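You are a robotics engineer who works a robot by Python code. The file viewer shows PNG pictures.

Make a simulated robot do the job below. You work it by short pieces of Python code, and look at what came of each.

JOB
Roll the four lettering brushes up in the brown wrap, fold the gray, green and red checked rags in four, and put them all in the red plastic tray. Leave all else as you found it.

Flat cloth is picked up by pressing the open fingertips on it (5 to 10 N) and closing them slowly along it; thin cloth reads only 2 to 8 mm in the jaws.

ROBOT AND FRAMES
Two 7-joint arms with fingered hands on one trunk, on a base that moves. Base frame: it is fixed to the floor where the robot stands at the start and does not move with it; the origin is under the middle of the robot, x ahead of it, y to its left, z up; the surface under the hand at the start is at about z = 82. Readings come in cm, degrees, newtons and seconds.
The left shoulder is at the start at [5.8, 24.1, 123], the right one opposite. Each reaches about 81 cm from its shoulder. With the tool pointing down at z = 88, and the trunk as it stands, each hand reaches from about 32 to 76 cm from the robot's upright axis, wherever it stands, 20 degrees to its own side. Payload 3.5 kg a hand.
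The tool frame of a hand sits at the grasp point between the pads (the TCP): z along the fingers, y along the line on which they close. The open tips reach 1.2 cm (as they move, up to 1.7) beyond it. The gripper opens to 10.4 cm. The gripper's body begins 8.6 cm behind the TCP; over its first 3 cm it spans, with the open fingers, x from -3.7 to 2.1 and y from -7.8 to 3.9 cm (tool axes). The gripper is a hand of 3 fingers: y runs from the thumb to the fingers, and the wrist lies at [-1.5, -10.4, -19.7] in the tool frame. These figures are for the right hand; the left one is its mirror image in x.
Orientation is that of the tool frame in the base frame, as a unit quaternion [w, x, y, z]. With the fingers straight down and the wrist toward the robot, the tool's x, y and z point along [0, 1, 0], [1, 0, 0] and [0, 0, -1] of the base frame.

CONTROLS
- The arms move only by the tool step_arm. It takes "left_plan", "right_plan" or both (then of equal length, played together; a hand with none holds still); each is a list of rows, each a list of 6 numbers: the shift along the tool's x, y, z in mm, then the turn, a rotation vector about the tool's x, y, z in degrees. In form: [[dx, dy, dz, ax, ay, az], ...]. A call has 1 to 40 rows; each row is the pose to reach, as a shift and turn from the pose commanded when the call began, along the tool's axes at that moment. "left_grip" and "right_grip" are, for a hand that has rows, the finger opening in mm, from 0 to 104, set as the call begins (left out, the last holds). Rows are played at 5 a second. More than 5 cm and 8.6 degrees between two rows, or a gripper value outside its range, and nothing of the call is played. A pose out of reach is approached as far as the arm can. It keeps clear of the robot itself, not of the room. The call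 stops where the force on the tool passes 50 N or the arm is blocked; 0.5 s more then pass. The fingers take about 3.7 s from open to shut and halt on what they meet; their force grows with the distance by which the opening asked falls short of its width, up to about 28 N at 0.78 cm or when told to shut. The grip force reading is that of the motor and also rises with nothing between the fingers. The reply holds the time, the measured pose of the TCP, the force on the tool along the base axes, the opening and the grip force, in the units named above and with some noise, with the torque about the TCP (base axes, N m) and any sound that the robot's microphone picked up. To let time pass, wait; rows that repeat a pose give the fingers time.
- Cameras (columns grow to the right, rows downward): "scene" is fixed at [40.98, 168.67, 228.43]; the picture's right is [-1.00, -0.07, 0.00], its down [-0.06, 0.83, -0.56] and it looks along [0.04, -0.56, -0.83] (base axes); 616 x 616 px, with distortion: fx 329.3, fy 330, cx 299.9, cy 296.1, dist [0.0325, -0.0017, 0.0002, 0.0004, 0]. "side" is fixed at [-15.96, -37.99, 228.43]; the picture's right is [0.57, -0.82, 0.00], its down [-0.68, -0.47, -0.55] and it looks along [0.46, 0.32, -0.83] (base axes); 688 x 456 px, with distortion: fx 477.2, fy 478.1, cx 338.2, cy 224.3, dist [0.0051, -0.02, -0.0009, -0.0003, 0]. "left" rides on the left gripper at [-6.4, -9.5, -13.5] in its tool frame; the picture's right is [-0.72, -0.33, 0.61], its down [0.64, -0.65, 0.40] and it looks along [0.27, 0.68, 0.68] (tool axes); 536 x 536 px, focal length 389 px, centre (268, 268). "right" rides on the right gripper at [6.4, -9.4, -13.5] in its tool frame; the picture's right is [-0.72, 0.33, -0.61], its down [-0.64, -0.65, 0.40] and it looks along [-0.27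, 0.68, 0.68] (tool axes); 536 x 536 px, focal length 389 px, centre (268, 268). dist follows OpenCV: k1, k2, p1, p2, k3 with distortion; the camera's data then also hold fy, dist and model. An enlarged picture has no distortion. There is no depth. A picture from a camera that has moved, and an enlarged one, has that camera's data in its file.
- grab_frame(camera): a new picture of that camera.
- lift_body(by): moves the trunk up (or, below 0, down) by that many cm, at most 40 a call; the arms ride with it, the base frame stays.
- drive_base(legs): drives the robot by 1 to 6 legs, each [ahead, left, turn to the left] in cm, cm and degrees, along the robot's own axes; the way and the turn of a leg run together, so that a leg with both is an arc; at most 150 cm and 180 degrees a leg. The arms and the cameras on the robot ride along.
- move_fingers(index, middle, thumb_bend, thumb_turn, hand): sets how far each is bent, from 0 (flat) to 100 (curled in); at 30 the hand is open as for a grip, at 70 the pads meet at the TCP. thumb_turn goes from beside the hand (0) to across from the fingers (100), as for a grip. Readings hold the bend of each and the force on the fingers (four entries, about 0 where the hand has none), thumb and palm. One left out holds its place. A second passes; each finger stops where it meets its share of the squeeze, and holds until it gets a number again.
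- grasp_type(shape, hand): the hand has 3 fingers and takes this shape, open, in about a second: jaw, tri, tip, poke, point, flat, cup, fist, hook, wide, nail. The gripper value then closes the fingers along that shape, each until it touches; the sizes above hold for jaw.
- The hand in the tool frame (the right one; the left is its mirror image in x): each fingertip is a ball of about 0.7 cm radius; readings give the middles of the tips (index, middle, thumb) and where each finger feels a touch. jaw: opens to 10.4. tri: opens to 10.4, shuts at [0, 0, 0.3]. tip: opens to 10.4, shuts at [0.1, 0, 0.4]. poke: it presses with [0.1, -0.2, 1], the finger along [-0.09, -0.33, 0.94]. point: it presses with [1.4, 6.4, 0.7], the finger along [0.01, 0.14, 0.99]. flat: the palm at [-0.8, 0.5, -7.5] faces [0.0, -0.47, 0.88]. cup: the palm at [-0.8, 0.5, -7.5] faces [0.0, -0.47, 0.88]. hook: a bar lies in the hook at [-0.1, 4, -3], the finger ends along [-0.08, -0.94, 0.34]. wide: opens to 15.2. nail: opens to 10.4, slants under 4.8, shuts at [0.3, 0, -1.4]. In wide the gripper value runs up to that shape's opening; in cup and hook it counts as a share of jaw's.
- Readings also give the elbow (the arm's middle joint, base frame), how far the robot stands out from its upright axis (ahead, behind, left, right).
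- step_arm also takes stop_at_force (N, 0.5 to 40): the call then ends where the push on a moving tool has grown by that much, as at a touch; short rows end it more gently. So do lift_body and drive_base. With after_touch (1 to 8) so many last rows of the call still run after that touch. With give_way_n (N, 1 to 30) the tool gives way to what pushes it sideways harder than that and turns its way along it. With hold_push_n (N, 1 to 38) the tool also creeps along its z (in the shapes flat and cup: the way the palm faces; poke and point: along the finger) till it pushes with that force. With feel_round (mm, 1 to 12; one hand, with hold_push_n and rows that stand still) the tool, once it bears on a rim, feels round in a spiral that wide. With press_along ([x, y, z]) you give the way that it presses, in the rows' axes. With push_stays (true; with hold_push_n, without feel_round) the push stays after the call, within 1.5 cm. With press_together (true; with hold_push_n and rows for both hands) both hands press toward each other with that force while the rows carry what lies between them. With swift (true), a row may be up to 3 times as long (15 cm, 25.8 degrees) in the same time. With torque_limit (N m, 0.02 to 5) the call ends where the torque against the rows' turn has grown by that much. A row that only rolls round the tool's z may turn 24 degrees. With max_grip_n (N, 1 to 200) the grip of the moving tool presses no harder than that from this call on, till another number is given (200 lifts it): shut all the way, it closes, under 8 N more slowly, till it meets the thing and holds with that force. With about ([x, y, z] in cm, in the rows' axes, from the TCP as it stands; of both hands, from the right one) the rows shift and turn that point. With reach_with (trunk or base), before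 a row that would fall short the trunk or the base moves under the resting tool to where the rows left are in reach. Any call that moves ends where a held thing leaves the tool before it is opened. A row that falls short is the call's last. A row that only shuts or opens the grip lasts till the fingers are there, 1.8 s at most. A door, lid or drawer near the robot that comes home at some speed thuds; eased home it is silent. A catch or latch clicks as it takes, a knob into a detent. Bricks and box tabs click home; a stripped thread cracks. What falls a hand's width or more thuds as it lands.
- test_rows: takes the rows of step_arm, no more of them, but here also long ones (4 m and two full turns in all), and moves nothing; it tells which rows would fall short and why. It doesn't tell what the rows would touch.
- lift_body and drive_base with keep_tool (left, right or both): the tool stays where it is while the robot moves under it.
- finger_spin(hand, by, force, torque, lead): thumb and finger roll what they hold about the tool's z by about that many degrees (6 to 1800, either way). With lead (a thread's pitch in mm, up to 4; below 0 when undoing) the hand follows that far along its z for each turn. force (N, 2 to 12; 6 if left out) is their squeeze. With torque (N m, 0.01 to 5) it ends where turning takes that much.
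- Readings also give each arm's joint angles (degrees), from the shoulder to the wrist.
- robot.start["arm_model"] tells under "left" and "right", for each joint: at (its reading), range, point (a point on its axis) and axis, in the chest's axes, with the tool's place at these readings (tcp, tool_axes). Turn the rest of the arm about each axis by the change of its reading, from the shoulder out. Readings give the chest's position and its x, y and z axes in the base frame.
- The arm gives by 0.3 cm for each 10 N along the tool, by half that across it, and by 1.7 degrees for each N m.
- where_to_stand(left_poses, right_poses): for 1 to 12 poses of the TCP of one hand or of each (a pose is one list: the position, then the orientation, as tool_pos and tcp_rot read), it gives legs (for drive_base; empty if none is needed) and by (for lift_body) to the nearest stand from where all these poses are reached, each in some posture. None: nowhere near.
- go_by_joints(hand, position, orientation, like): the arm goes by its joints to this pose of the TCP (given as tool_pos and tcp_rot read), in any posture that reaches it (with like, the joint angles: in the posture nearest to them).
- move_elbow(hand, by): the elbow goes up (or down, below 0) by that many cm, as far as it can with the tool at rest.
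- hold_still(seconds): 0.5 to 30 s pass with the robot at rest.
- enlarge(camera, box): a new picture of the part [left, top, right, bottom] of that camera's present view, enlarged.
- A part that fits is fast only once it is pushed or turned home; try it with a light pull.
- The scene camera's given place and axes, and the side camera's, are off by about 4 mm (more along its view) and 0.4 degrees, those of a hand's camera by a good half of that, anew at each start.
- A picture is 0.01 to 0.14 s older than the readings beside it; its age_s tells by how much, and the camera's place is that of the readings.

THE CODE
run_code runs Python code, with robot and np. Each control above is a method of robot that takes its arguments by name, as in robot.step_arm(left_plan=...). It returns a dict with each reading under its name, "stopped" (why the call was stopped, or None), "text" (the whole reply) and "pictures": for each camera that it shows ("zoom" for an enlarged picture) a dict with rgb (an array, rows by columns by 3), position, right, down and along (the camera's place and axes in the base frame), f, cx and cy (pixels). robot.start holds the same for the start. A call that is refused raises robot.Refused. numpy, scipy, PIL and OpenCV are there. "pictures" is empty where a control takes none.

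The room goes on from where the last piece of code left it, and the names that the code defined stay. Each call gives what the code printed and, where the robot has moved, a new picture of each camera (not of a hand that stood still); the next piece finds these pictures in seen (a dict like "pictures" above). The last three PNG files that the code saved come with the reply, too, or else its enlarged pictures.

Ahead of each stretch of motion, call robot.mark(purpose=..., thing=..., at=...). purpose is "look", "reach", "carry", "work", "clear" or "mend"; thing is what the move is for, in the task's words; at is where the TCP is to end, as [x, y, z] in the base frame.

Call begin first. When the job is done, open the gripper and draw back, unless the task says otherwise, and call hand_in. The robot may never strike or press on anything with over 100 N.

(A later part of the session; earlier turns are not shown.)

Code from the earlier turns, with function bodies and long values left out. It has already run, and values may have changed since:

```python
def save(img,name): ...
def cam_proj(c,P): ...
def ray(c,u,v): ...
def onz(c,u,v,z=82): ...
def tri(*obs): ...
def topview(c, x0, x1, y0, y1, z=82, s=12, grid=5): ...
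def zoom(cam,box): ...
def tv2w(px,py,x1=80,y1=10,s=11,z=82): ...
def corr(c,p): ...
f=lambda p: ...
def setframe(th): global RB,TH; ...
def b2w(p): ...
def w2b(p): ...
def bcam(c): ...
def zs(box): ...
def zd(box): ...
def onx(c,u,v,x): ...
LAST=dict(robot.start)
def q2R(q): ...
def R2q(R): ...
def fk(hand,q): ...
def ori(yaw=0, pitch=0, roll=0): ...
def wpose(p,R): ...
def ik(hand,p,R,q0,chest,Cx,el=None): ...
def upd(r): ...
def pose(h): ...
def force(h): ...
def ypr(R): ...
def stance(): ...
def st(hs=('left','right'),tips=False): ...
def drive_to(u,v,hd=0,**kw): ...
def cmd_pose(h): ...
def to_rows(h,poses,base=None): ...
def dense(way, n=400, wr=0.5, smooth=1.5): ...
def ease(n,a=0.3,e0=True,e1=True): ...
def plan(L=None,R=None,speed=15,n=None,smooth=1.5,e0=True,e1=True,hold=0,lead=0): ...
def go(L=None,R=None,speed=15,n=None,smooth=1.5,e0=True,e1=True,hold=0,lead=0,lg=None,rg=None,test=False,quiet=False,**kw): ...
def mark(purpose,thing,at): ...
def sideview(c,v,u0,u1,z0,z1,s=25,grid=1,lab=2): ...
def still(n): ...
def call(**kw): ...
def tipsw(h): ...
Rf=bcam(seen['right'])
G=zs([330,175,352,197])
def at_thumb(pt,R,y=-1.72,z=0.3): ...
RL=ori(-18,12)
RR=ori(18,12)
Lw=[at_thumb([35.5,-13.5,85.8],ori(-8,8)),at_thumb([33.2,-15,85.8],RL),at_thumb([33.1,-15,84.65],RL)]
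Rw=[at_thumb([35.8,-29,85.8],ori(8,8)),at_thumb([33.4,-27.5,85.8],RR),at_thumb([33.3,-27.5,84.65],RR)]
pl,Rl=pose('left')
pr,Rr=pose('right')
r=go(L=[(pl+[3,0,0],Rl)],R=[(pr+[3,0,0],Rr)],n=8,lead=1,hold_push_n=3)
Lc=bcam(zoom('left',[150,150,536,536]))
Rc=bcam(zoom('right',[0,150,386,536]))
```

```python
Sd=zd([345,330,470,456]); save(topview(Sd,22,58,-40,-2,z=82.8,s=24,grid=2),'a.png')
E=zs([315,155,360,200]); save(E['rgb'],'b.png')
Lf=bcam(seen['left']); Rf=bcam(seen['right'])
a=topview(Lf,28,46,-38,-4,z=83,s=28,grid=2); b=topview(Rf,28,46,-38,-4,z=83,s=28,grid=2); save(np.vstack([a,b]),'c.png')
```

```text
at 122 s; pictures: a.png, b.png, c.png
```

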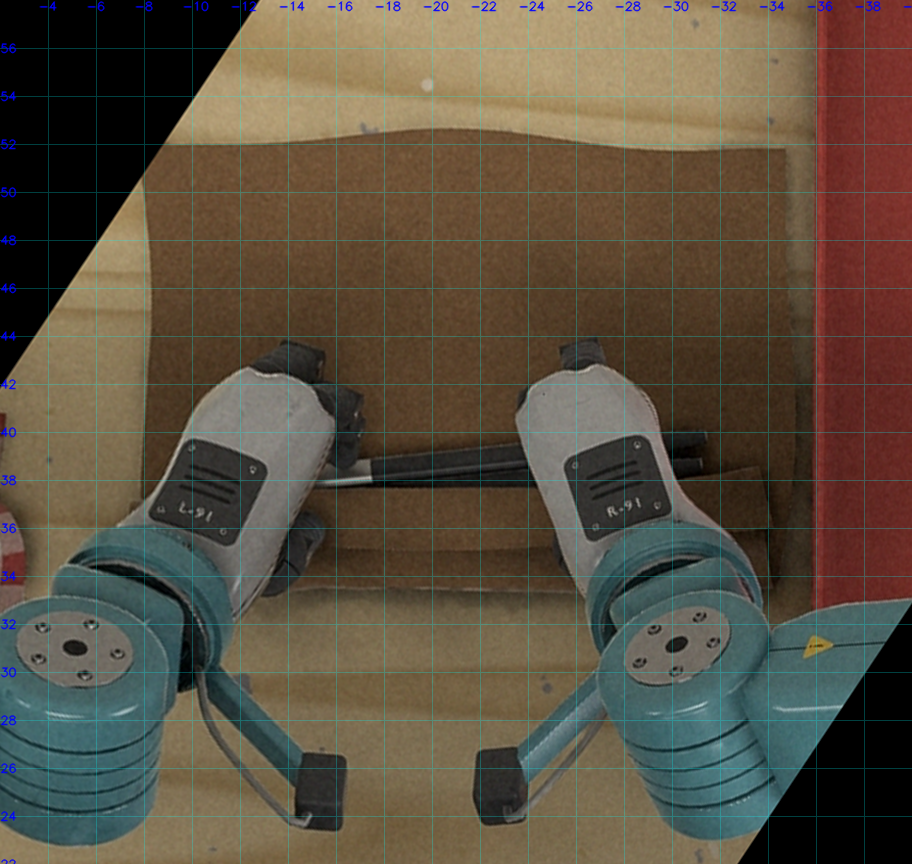

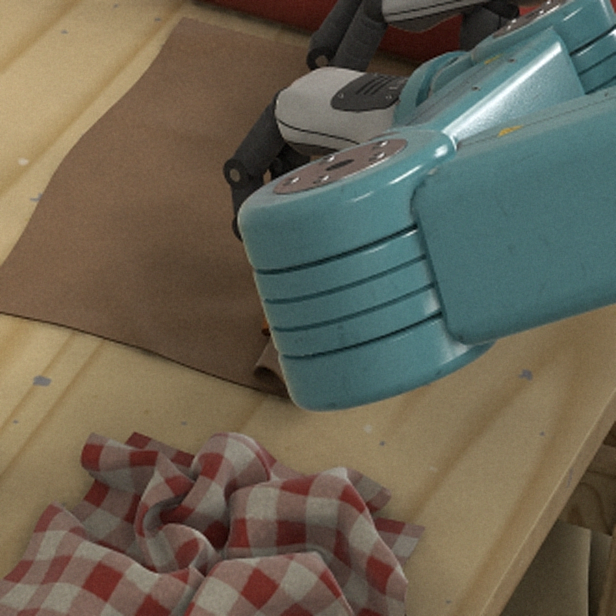

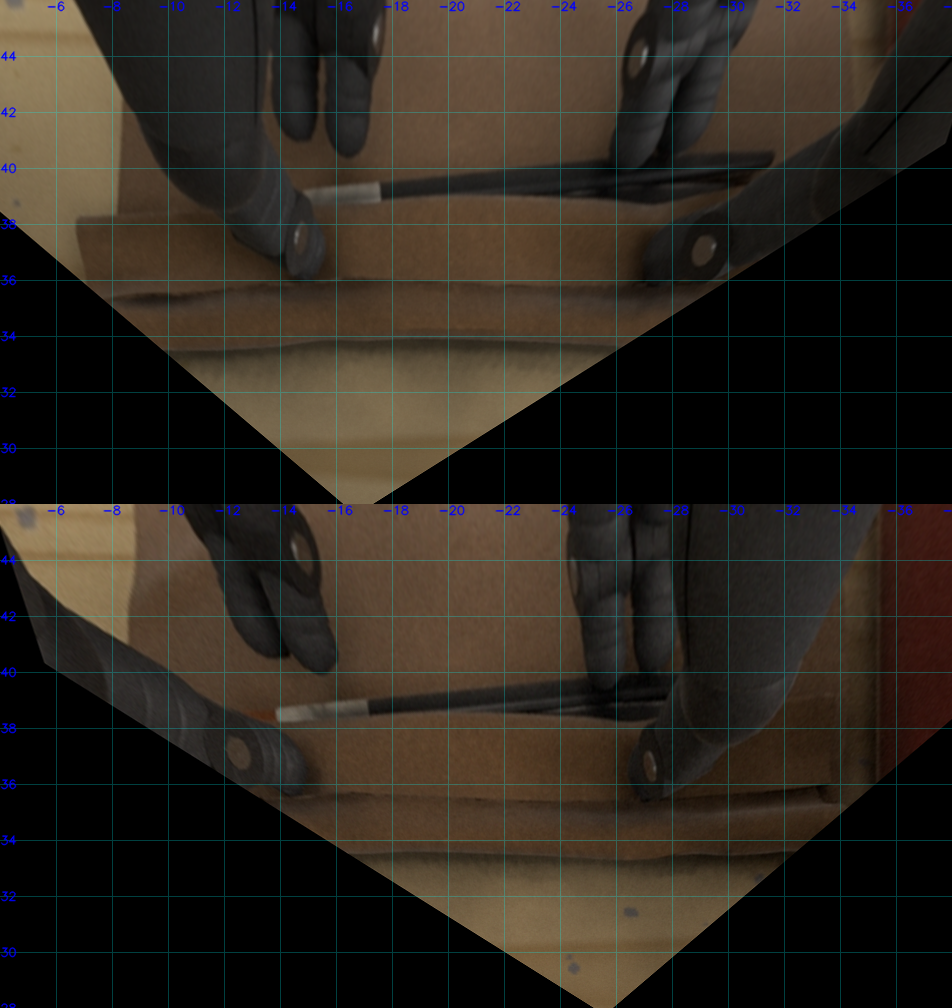

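```python
RL=ori(-14,0);RR=ori(14,0)
mark('work','lettering brushes',[36.5,-21.4,83.5])
pl,Rl=pose('left');pr,Rr=pose('right')
go(L=[(pl+[0,0,1.8],Rl)],R=[(pr+[0,0,2.2],Rr)],n=2,e1=False,quiet=True)
go(L=[([36.5,-15.0,86.3],RL)],R=[([37.0,-27.8,86.3],RR)],n=10,lg=70,rg=80); st(tips=True)
Lf=bcam(robot.grab_frame(camera='left')['pictures']['left']); Rf=bcam(robot.grab_frame(camera='right')['pictures']['right'])
a=topview(Lf,28,46,-38,-4,z=83,s=28,grid=2); b=topview(Rf,28,46,-38,-4,z=83,s=28,grid=2); save(np.vstack([a,b]),'c.png')
print(tipsw('left'),tipsw('right'))
```

```text
t 125.6 stopped None
  left [ 36.52 -14.95  86.3 ] ypr [-14.   -0.2  -0.2] F [ 0.17 -0.15  0.3 ] w 6.94 g 0.0 ff [0.1, 0.1, 0.0, 0.0, 0.0, 0.0] q [77.2, 24.1, -100.7, 112.6, 28.8, -75.6, 87.2] el [ 26.  16. 112.]
  right [ 37.1  -27.85  86.32] ypr [14.   0.2 -0.2] F [ 0.28  0.11 -0.3 ] w 8.1 g 0.0 ff [0.0, 0.0, 0.0, 0.0, 0.0, 0.0] q [87.7, 36.7, -112.9, 118.8, 28.8, -63.5, 89.3] el [ 23. -57. 117.]
t 125.6 stopped None
  left [ 36.52 -14.95  86.3 ] ypr [-14.   -0.2  -0.2] F [ 0.17 -0.15  0.3 ] w 6.94 g 0.0 ff [0.1, 0.1, 0.0, 0.0, 0.0, 0.0] q [77.2, 24.1, -100.7, 112.6, 28.8, -75.6, 87.2] el [ 26.  16. 112.]
    tips [[-0.51, 4.26, 0.44], [1.1, 4.22, 0.42], [-0.02, -4.24, 0.32]] bend [43.0, 43.0, 44.0, 99.0]
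  right [ 37.1  -27.85  86.32] ypr [14.   0.2 -0.2] F [ 0.28  0.11 -0.3 ] w 8.1 g 0.0 ff [0.0, 0.0, 0.0, 0.0, 0.0, 0.0] q [87.7, 36.7, -112.9, 118.8, 28.8, -63.5, 89.3] el [ 23. -57. 117.]
    tips [[0.63, 4.69, 0.4], [-1.09, 4.7, 0.35], [0.09, -4.75, 0.27]] bend [39.0, 40.0, 39.0, 99.0]
[[ 40.53 -16.47  85.85]
 [ 40.88 -14.9   85.86]
 [ 32.4  -13.94  86.  ]] [[ 41.5  -26.11  85.93]
 [ 41.92 -27.78  85.99]
 [ 32.47 -28.91  86.04]]
at 126 s; pictures: scene, right, left, side, c.png
```

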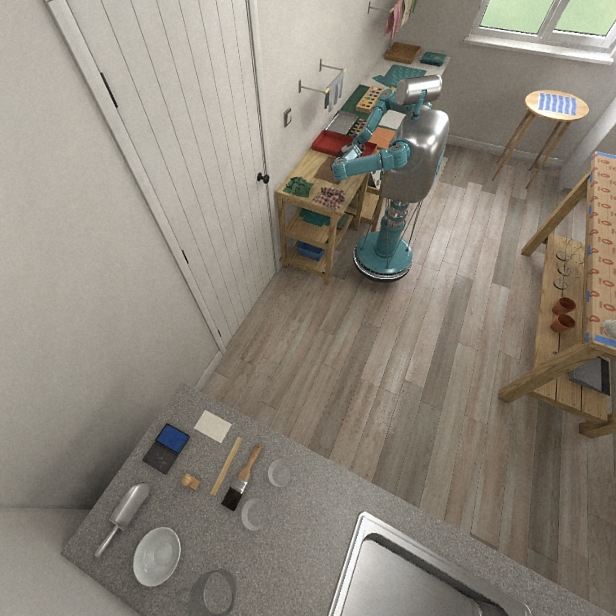

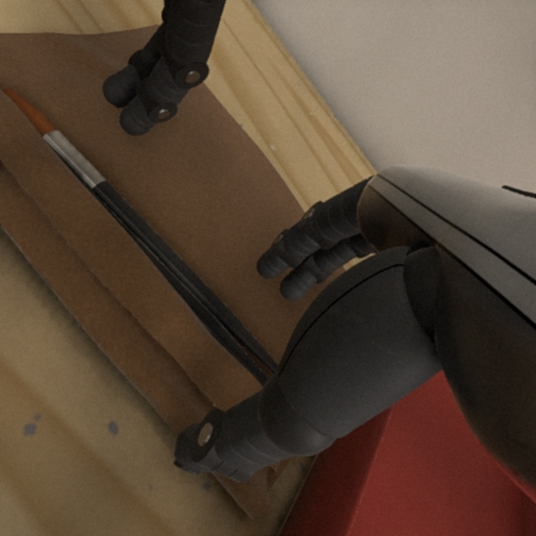

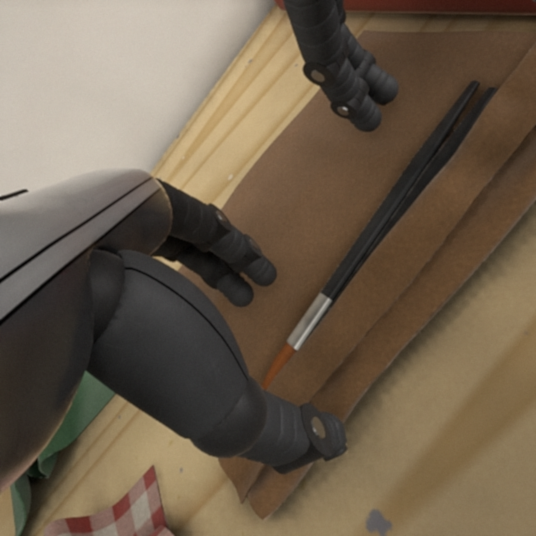

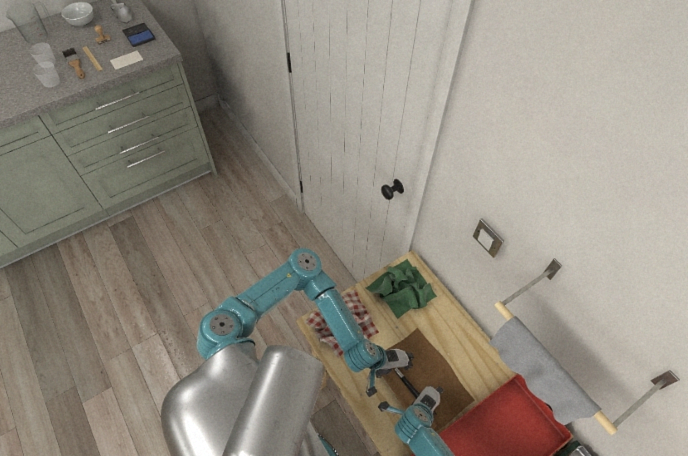

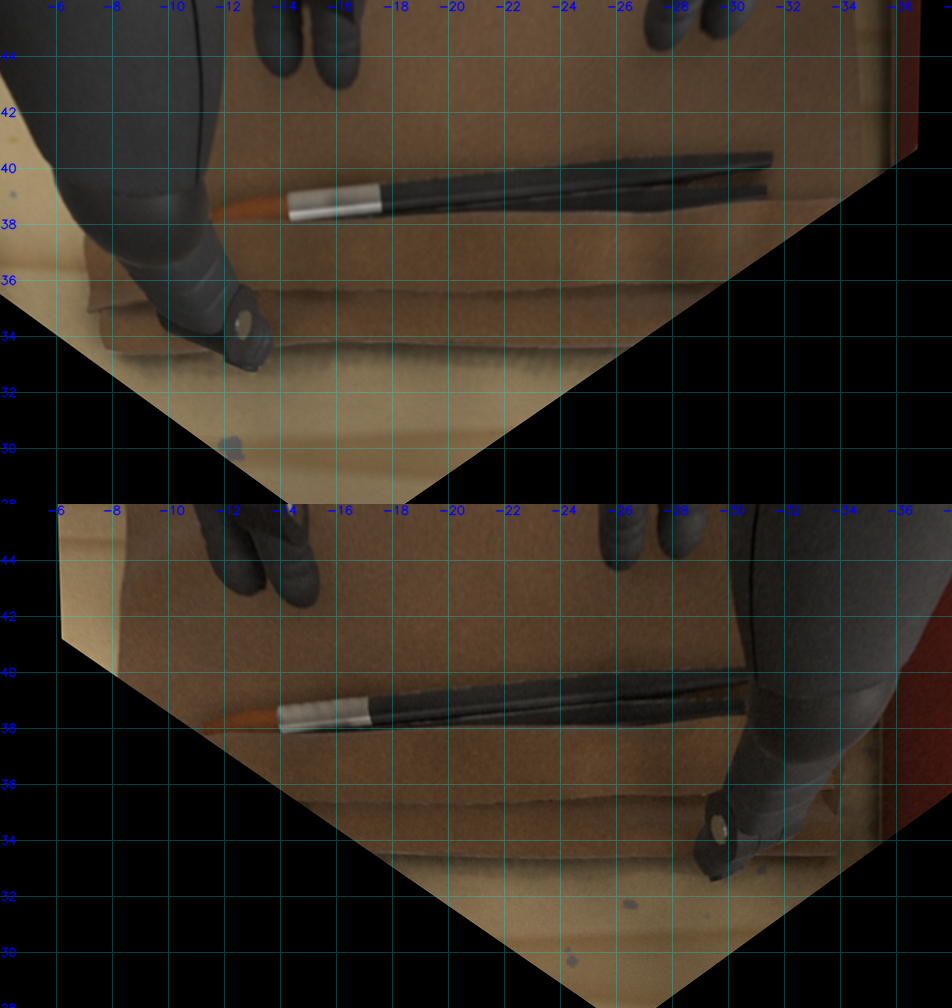

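```python
go(L=[([36.5,-15.0,83.45],RL)],R=[([37.0,-27.8,83.45],RR)],n=4)
go(L=[([36.2,-15.0,83.42],RL)],R=[([36.3,-27.9,83.42],RR)],n=10,lg=28,rg=28,max_grip_n=6); st(tips=True)
Lc=bcam(zoom('left',[150,50,536,436])); save(Lc['rgb'],'a.png')
Rc=bcam(zoom('right',[0,50,386,436])); save(Rc['rgb'],'b.png')
G=zs([322,168,352,198]); save(G['rgb'],'c.png')
```

```text
t 126.9 stopped None
  left [ 36.51 -15.03  83.44] ypr [-14.    0.1   0.2] F [-0.28 -0.11  0.3 ] w 6.94 g 0.0 ff [0.1, 0.0, 0.0, 0.1, 0.0, 0.0] q [73.9, 23.0, -102.2, 109.2, 24.7, -73.5, 87.7] el [ 25.  16. 110.]
  right [ 36.99 -27.77  83.45] ypr [14.   0.2 -0.2] F [ 0.2  -0.24 -0.1 ] w 8.1 g 0.1 ff [0.1, 0.0, 0.0, 0.0, 0.0, 0.0] q [83.5, 35.6, -113.5, 115.5, 24.5, -62.0, 90.4] el [ 23. -57. 115.]
t 128.6 stopped stopped in row 2 (right hand): the held thing left the tool; the commanded pose is now the measured one
  left [ 36.5  -15.04  83.46] ypr [-14.    0.1   0.2] F [-0.11 -0.26  0.4 ] w 2.88 g 0.0 ff [0.0, 0.0, 0.1, 0.0, 0.0, 0.1] q [73.9, 23.0, -102.2, 109.2, 24.6, -73.5, 87.7] el [ 25.  16. 110.]
  right [ 36.98 -27.78  83.46] ypr [14.   0.2 -0.2] F [ 0.67 -0.06 -0.2 ] w 2.82 g 0.2 ff [0.0, 0.1, 0.0, 0.0, 0.1, 0.0] q [83.5, 35.7, -113.5, 115.5, 24.5, -62.0, 90.4] el [ 23. -57. 115.]
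t 128.6 stopped stopped in row 2 (right hand): the held thing left the tool; the commanded pose is now the measured one
  left [ 36.5  -15.04  83.46] ypr [-14.    0.1   0.2] F [-0.11 -0.26  0.4 ] w 2.88 g 0.0 ff [0.0, 0.0, 0.1, 0.0, 0.0, 0.1] q [73.9, 23.0, -102.2, 109.2, 24.6, -73.5, 87.7] el [ 25.  16. 110.]
    tips [[-0.62, 1.88, 0.47], [1.06, 2.05, 0.26], [-0.04, -2.18, 0.3]] bend [61.0, 60.0, 58.0, 100.0]
  right [ 36.98 -27.78  83.46] ypr [14.   0.2 -0.2] F [ 0.67 -0.06 -0.2 ] w 2.82 g 0.2 ff [0.0, 0.1, 0.0, 0.0, 0.1, 0.0] q [83.5, 35.7, -113.5, 115.5, 24.5, -62.0, 90.4] el [ 23. -57. 115.]
    tips [[0.64, 2.16, 0.38], [-1.09, 2.13, 0.44], [-0.02, -2.11, 0.29]] bend [59.0, 60.0, 59.0, 100.0]
at 129 s; pictures: scene, right, left, side, a.png, b.png, c.png
```

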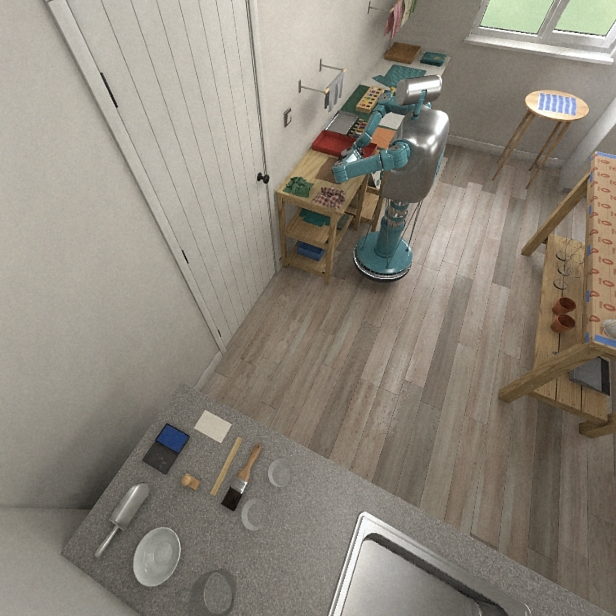

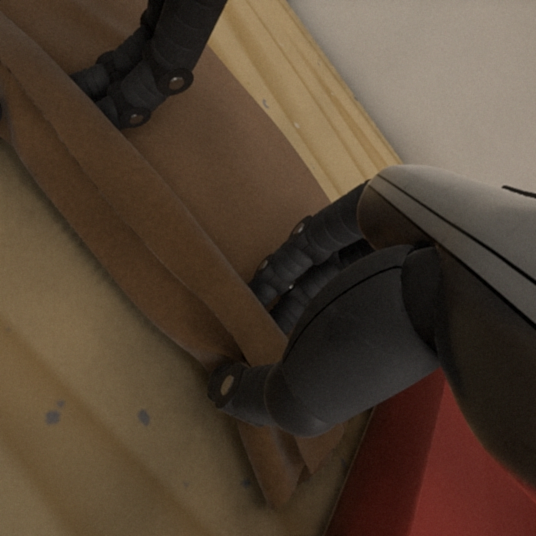

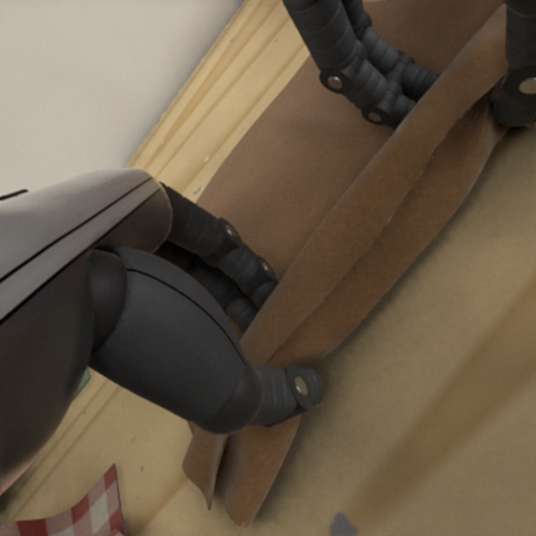

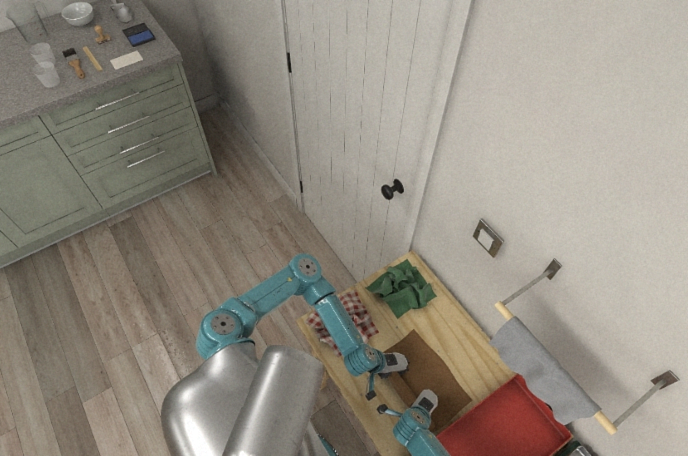

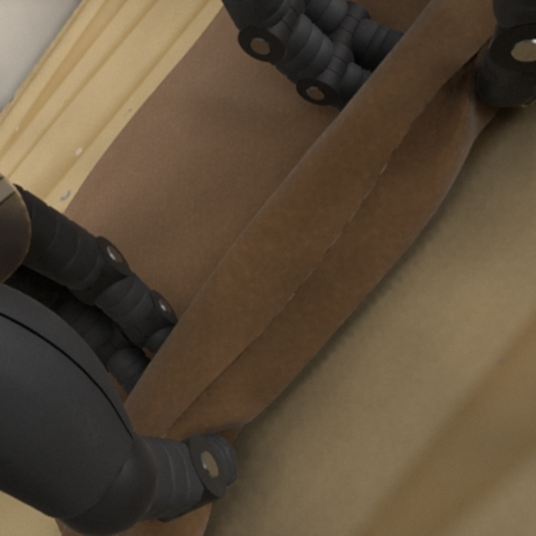

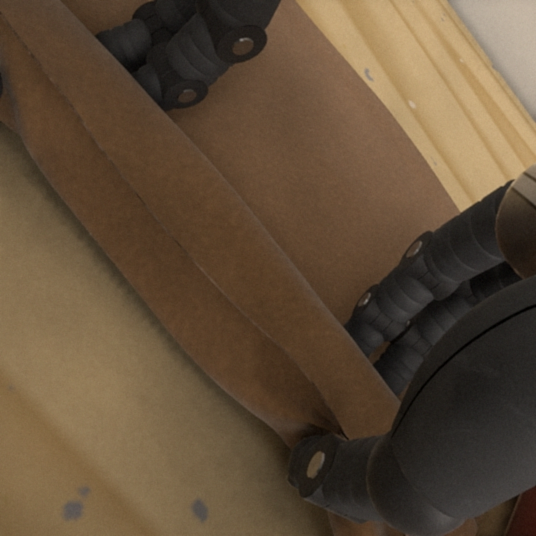

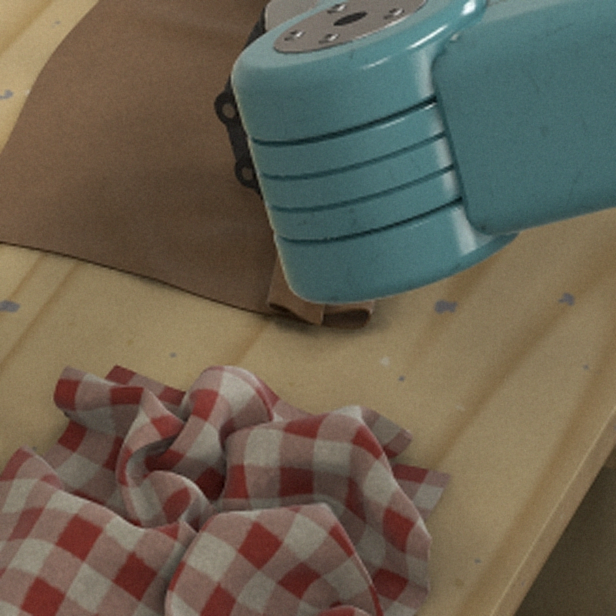

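```python
Lf=bcam(seen['left']); Rf=bcam(seen['right'])
mark('reach','brown wrap',[49.5,-21.4,85])
go(L=[([36.8,-15.05,83.5],RL)],R=[([37.3,-27.7,83.5],RR)],n=3,lg=50,rg=50,quiet=True)
Lw=[([37.2,-14.8,87.3],RL),([44,-12.5,88],ori(-8)),([48,-11.5,87],ori(-5))]; Rw=[([37.7,-28,87.3],RR),([44,-30,88],ori(8)),([48,-31,87],ori(5))]
go(L=Lw,R=Rw,speed=14,smooth=1)
Sd=zd([345,330,470,456]); save(topview(Sd,22,58,-40,-2,z=82.8,s=24,grid=2),'a.png')
E=zs([315,158,355,198]); save(E['rgb'],'b.png')
Lf=bcam(robot.grab_frame(camera='left')['pictures']['left']); Rf=bcam(robot.grab_frame(camera='right')['pictures']['right'])
a=topview(Lf,36,56,-38,-4,z=82.15,s=26,grid=2); b=topview(Rf,36,56,-38,-4,z=82.15,s=26,grid=2); save(np.vstack([a,b]),'c.png')
```

```text
t 132.0 stopped None
  left [ 48.02 -11.48  86.93] ypr [-5.  -0.4  0.1] F [-0.37 -0.15  0.2 ] w 4.74 g 0.0 ff [0.0, 0.0, 0.0, 0.1, 0.0, 0.1] q [79.5, 22.4, -95.4, 90.1, 37.3, -66.4, 77.3] el [ 26.  16. 113.]
  right [ 47.98 -30.96  86.94] ypr [ 4.9 -0.3  0.1] F [-0.31  0.52 -0.2 ] w 4.93 g 0.2 ff [0.1, 0.1, 0.0, 0.0, 0.0, 0.1] q [89.4, 32.7, -108.9, 95.4, 42.0, -54.7, 79.4] el [ 24. -55. 118.]
at 132 s; pictures: scene, right, left, side, a.png, b.png, c.png
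```

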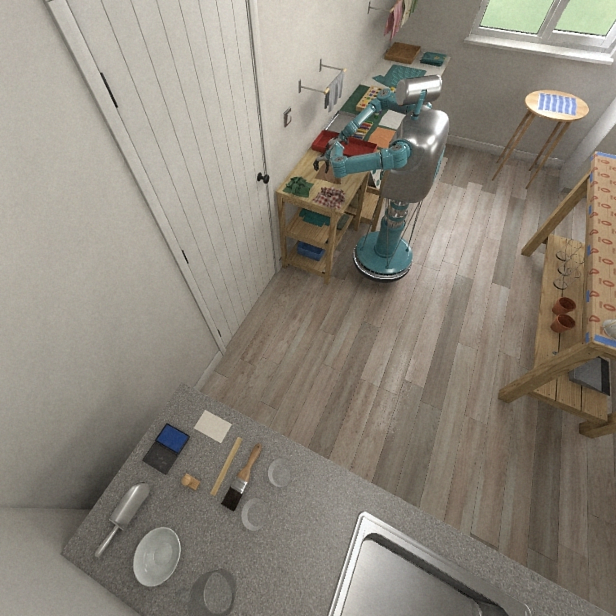

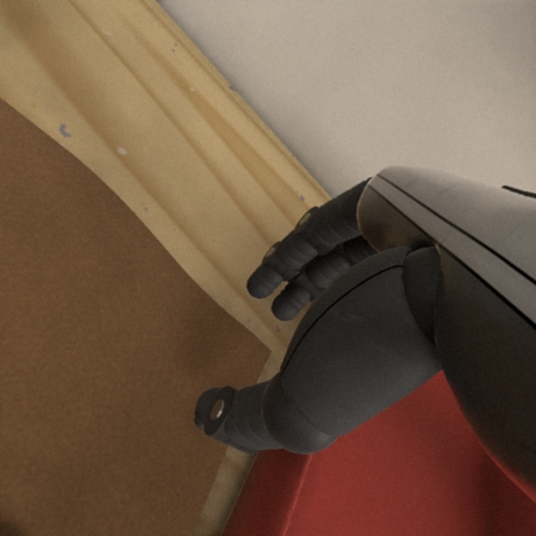

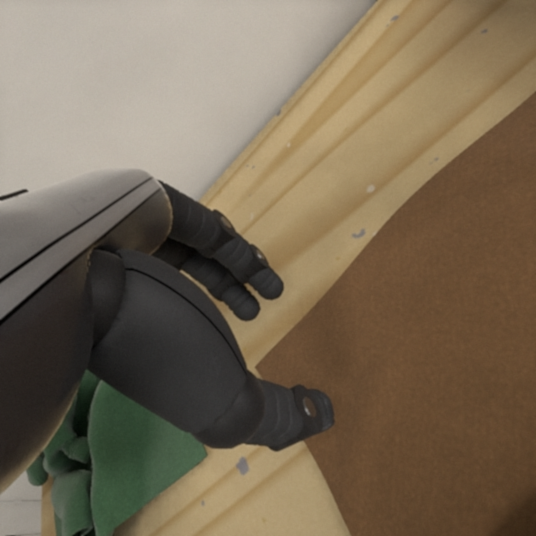

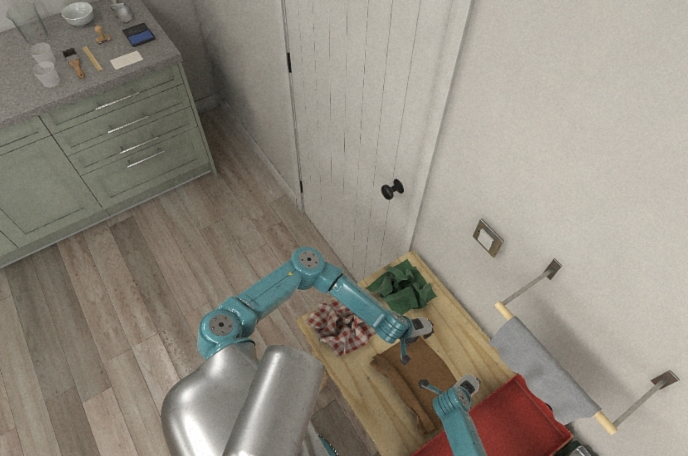

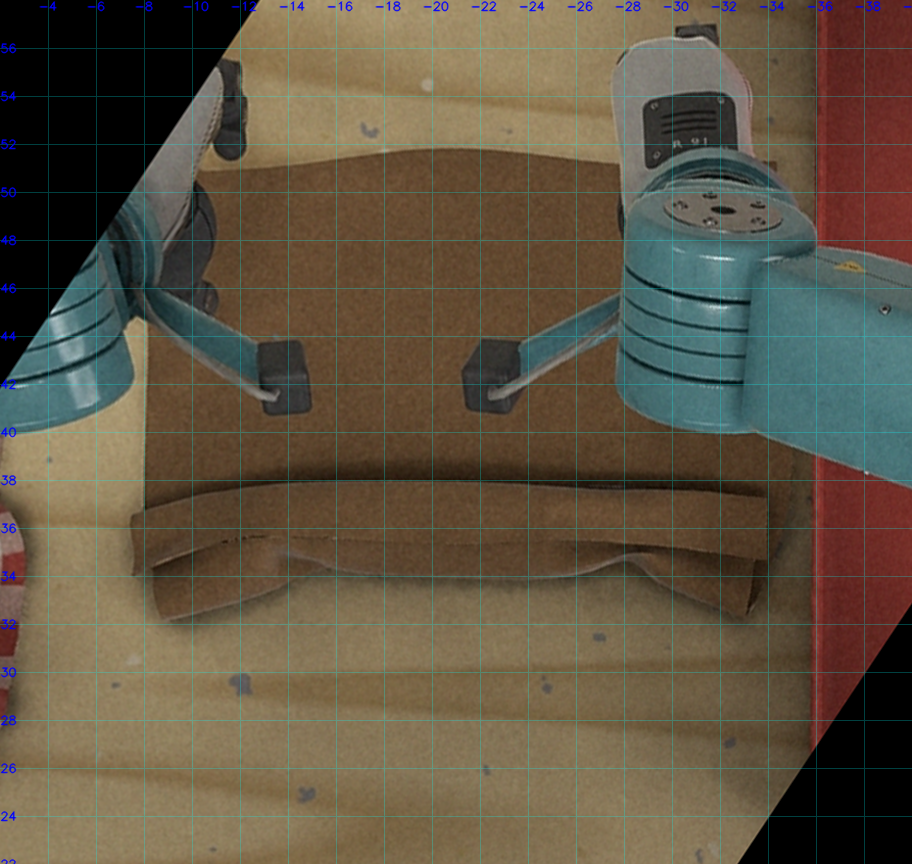

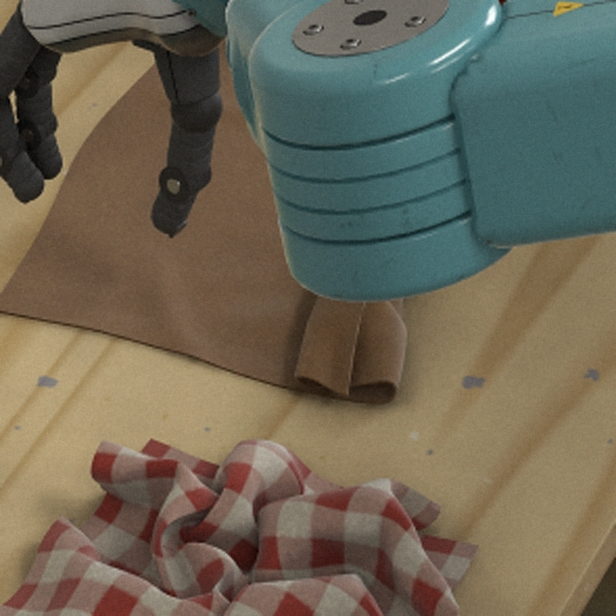

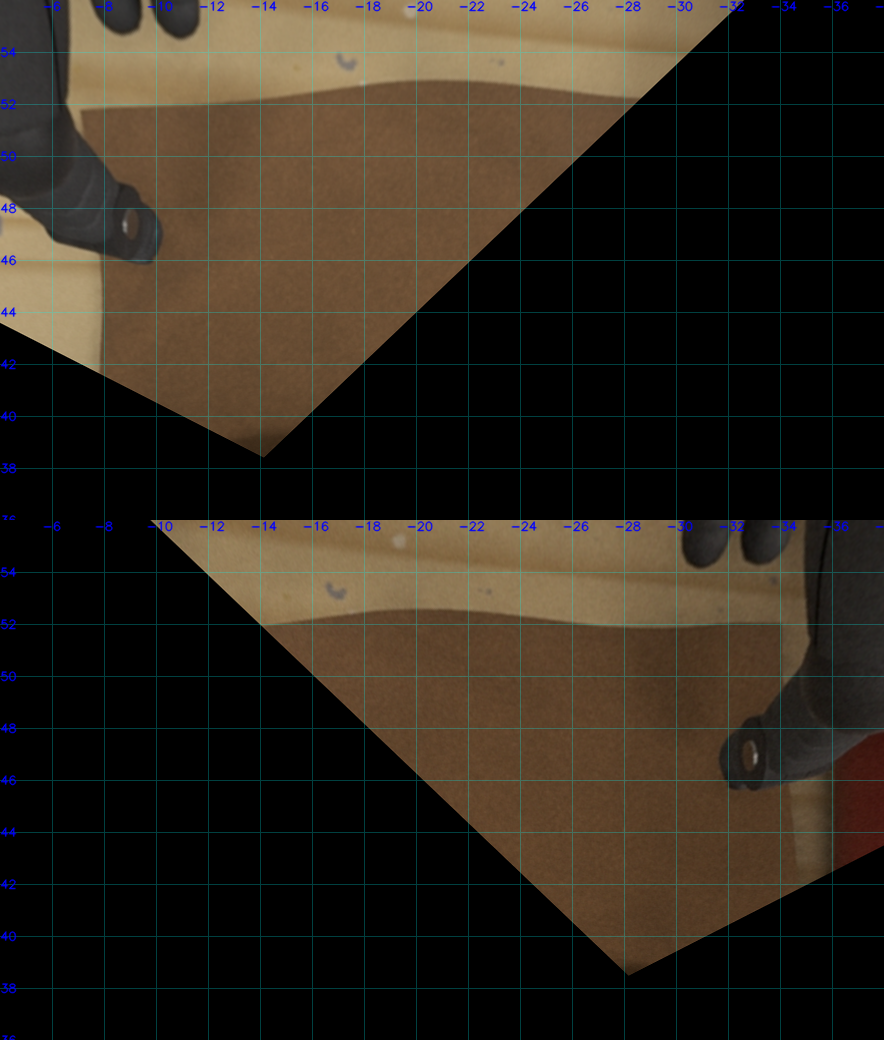

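```python
def pinch(L=None,R=None,z=83.45,op=30,push=6,slide=0,n_app=None,via=None,grip=15):
    hs=[h for h,w in(('left',L),('right',R)) if w is not None]
    kw={h+'_plan':still(5) for h in hs}
    r=upd(robot.step_arm(**kw,hold_push_n=push))
    for k in range(3):
        if all(force(h)[2]>0.6*push for h in hs): break
        r=upd(robot.step_arm(**{h+'_plan':still(4) for h in hs},hold_push_n=push))
    print('pressed',[(h,pose(h)[0],force(h)) for h in hs])
    n=int(np.ceil(max(LAST[h+'_width'] for h in hs)/2.8*5))+2
    rows=[[0,slide*10*min(1,(i+1)/(n-2)),0,0,0,0] for i in range(n)]
    kw={h+'_plan':rows for h in hs}; kw.update({h+'_grip':0 for h in hs})
    return call(**kw,max_grip_n=grip,hold_push_n=push)
mark('reach','brown wrap',[49.3,-21.4,83.3])
go(L=[([49.2,-11.8,85],ori(-3)),([49.25,-11.8,83.45],ori(-3))],R=[([49.35,-30.5,85],ori(3)),([49.35,-30.5,83.45],ori(3))],n=6,lg=30,rg=30)
pinch(L=1,R=1,slide=-0.8)
Lc=bcam(zoom('left',[180,200,480,500])); save(Lc['rgb'],'a.png')
Rc=bcam(zoom('right',[56,200,356,500])); save(Rc['rgb'],'b.png')
E=zs([310,155,355,200]); save(E['rgb'],'c.png')
```

```text
t 133.7 stopped None
  left [ 49.26 -11.89  83.42] ypr [-3.2  0.4 -0.1] F [-0.15 -0.17  0.  ] w 3.14 g 0.0 ff [0.0, 0.1, 0.1, 0.0, 0.0, 0.0] q [76.4, 18.9, -97.2, 82.2, 34.0, -62.1, 79.3] el [ 26.  14. 111.]
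  right [ 49.42 -30.5   83.46] ypr [ 3.1  0.1 -0.3] F [ 0.07 -0.19  0.2 ] w 2.85 g 0.0 ff [0.1, 0.1, 0.1, 0.0, 0.0, 0.1] q [85.3, 28.2, -110.0, 87.3, 39.0, -51.9, 81.8] el [ 25. -53. 116.]
pressed [('left', array([ 49.3 , -11.89,  83.17]), array([ 0.11, -0.28,  4.8 ])), ('right', array([ 49.47, -30.45,  83.24]), array([-1.45, -0.68,  7.5 ]))]
t 137.4 stopped None
  left [ 48.55 -11.91  83.15] ypr [-3.2  0.8 -0.2] F [ 1.56 -2.61  7.5 ] w 0.64 g 15.0 ff [0.1, 0.0, 0.0, 0.0, 0.0, 0.0] q [75.5, 19.6, -97.1, 84.0, 32.3, -62.6, 80.6] el [ 26.  14. 111.]
    tips [[-0.41, 0.87, 0.35], [1.16, 0.61, 0.11], [-0.08, -0.43, 0.03]] bend [70.0, 71.0, 68.0, 100.0]
  right [ 48.6  -30.37  83.25] ypr [ 3.1  0.2 -0.1] F [-0.37  2.86  4.4 ] w 0.0 g 14.8 ff [0.0, 0.1, 0.0, 0.1, 0.0, 0.0] q [84.7, 28.9, -109.7, 89.2, 37.4, -52.7, 83.1] el [ 25. -54. 115.]
    tips [[0.84, 0.17, 0.5], [-1.24, 0.07, 0.34], [0.02, -0.68, 0.31]] bend [70.0, 72.0, 70.0, 100.0]
at 138 s; pictures: scene, right, left, side, a.png, b.png, c.png
```

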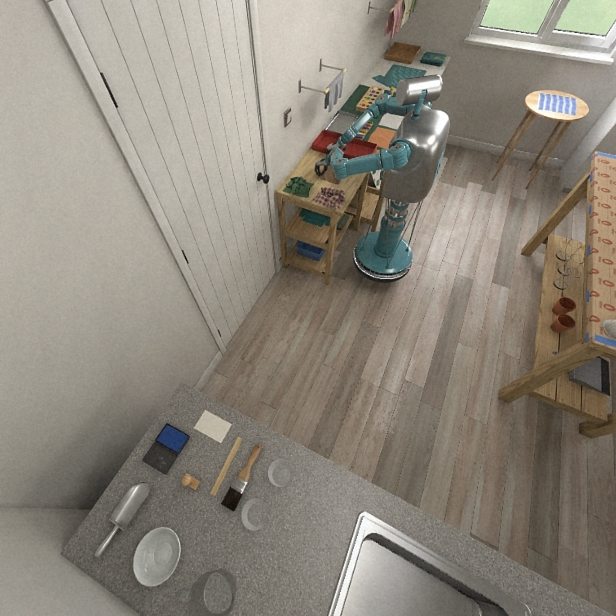

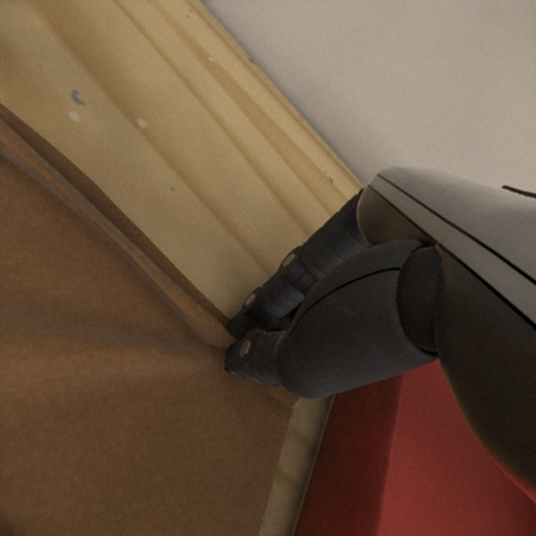

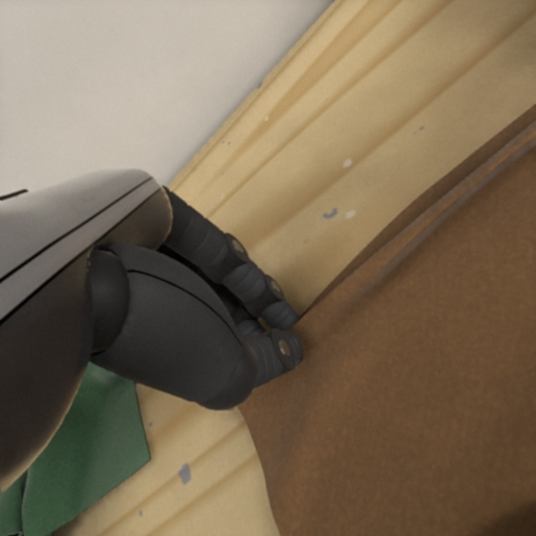

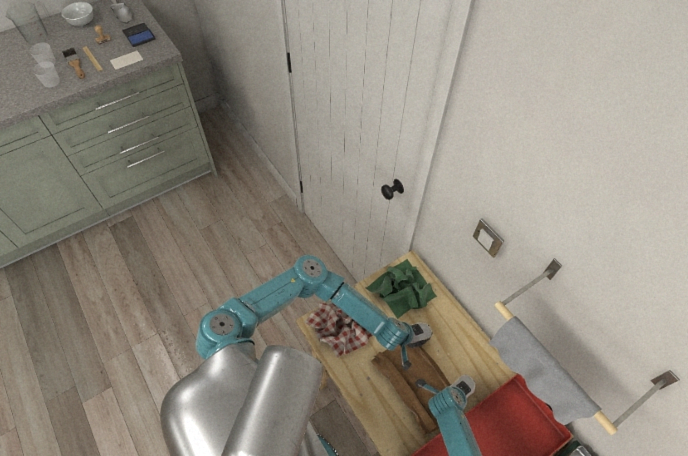

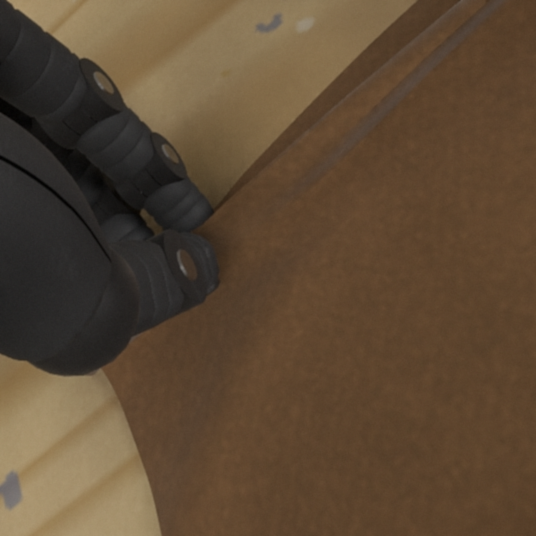

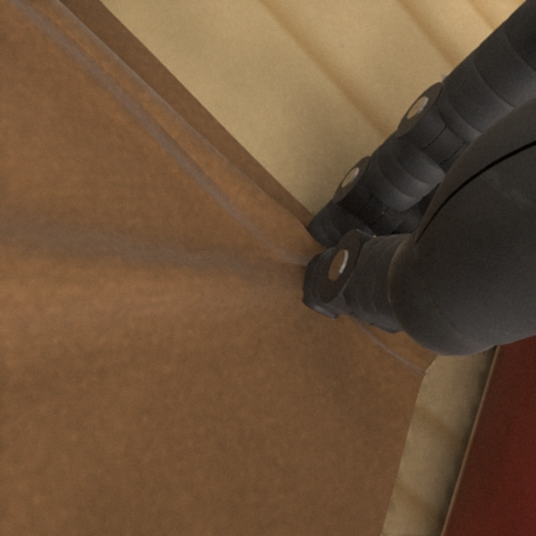

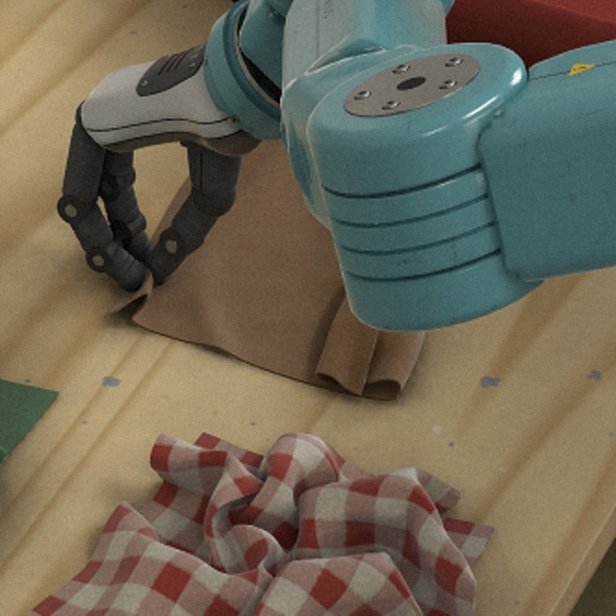

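```python
def both(pts,vl,vr,yaw=3):
    return [([u,vl,z],ori(-yaw,p)) for u,z,p in pts],[([u,vr,z],ori(yaw,p)) for u,z,p in pts]
Lw,Rw=both([(47.3,86.3,0),(43.3,89.6,4),(38.2,90.2,9),(34.2,87.6,14),(32.2,84.9,16)],-12.05,-30.25)
r=go(L=Lw,R=Rw,speed=10,test=True)
mark('work','brown wrap',[32.2,-21.2,84.9])
if 'every row' in r['text']: go(L=Lw,R=Rw,speed=10,smooth=1.2)
Sd=zd([345,330,470,456]); save(topview(Sd,22,58,-40,-2,z=82.8,s=24,grid=2),'a.png')
E=zs([315,158,355,198]); save(E['rgb'],'b.png')
```

```text
15 rows: every row is in reach
left fingertips at the last pose, as now bent (base frame): [[26.1, -23.8, 84.6], [26.5, -22.2, 84.6], [25.1, -22.8, 84.6]]
right fingertips at the last pose, as now bent (base frame): [[19.4, -39.7, 84.3], [18.7, -41.3, 84.3], [18.2, -40.0, 84.1]]
t 141.1 stopped None
  left [ 32.07 -12.03  84.67] ypr [-2.9 15.3  0.2] F [-0.33 -2.17  1.1 ] w 0.61 g 15.5 ff [0.0, 0.0, 0.1, 0.0, 0.0, 0.0] q [67.7, 24.3, -109.8, 123.8, -0.1, -96.5, 106.5] el [ 23.  17. 107.]
  right [ 32.19 -30.4   84.61] ypr [ 3.  15.8  0.3] F [0.05 2.06 0.6 ] w 0.0 g 14.8 ff [0.0, 0.0, 0.0, 0.1, 0.0, 0.0] q [74.4, 39.6, -118.7, 130.8, -5.1, -86.1, 109.9] el [ 20. -59. 111.]
at 141 s; pictures: scene, right, left, side, a.png, b.png
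```

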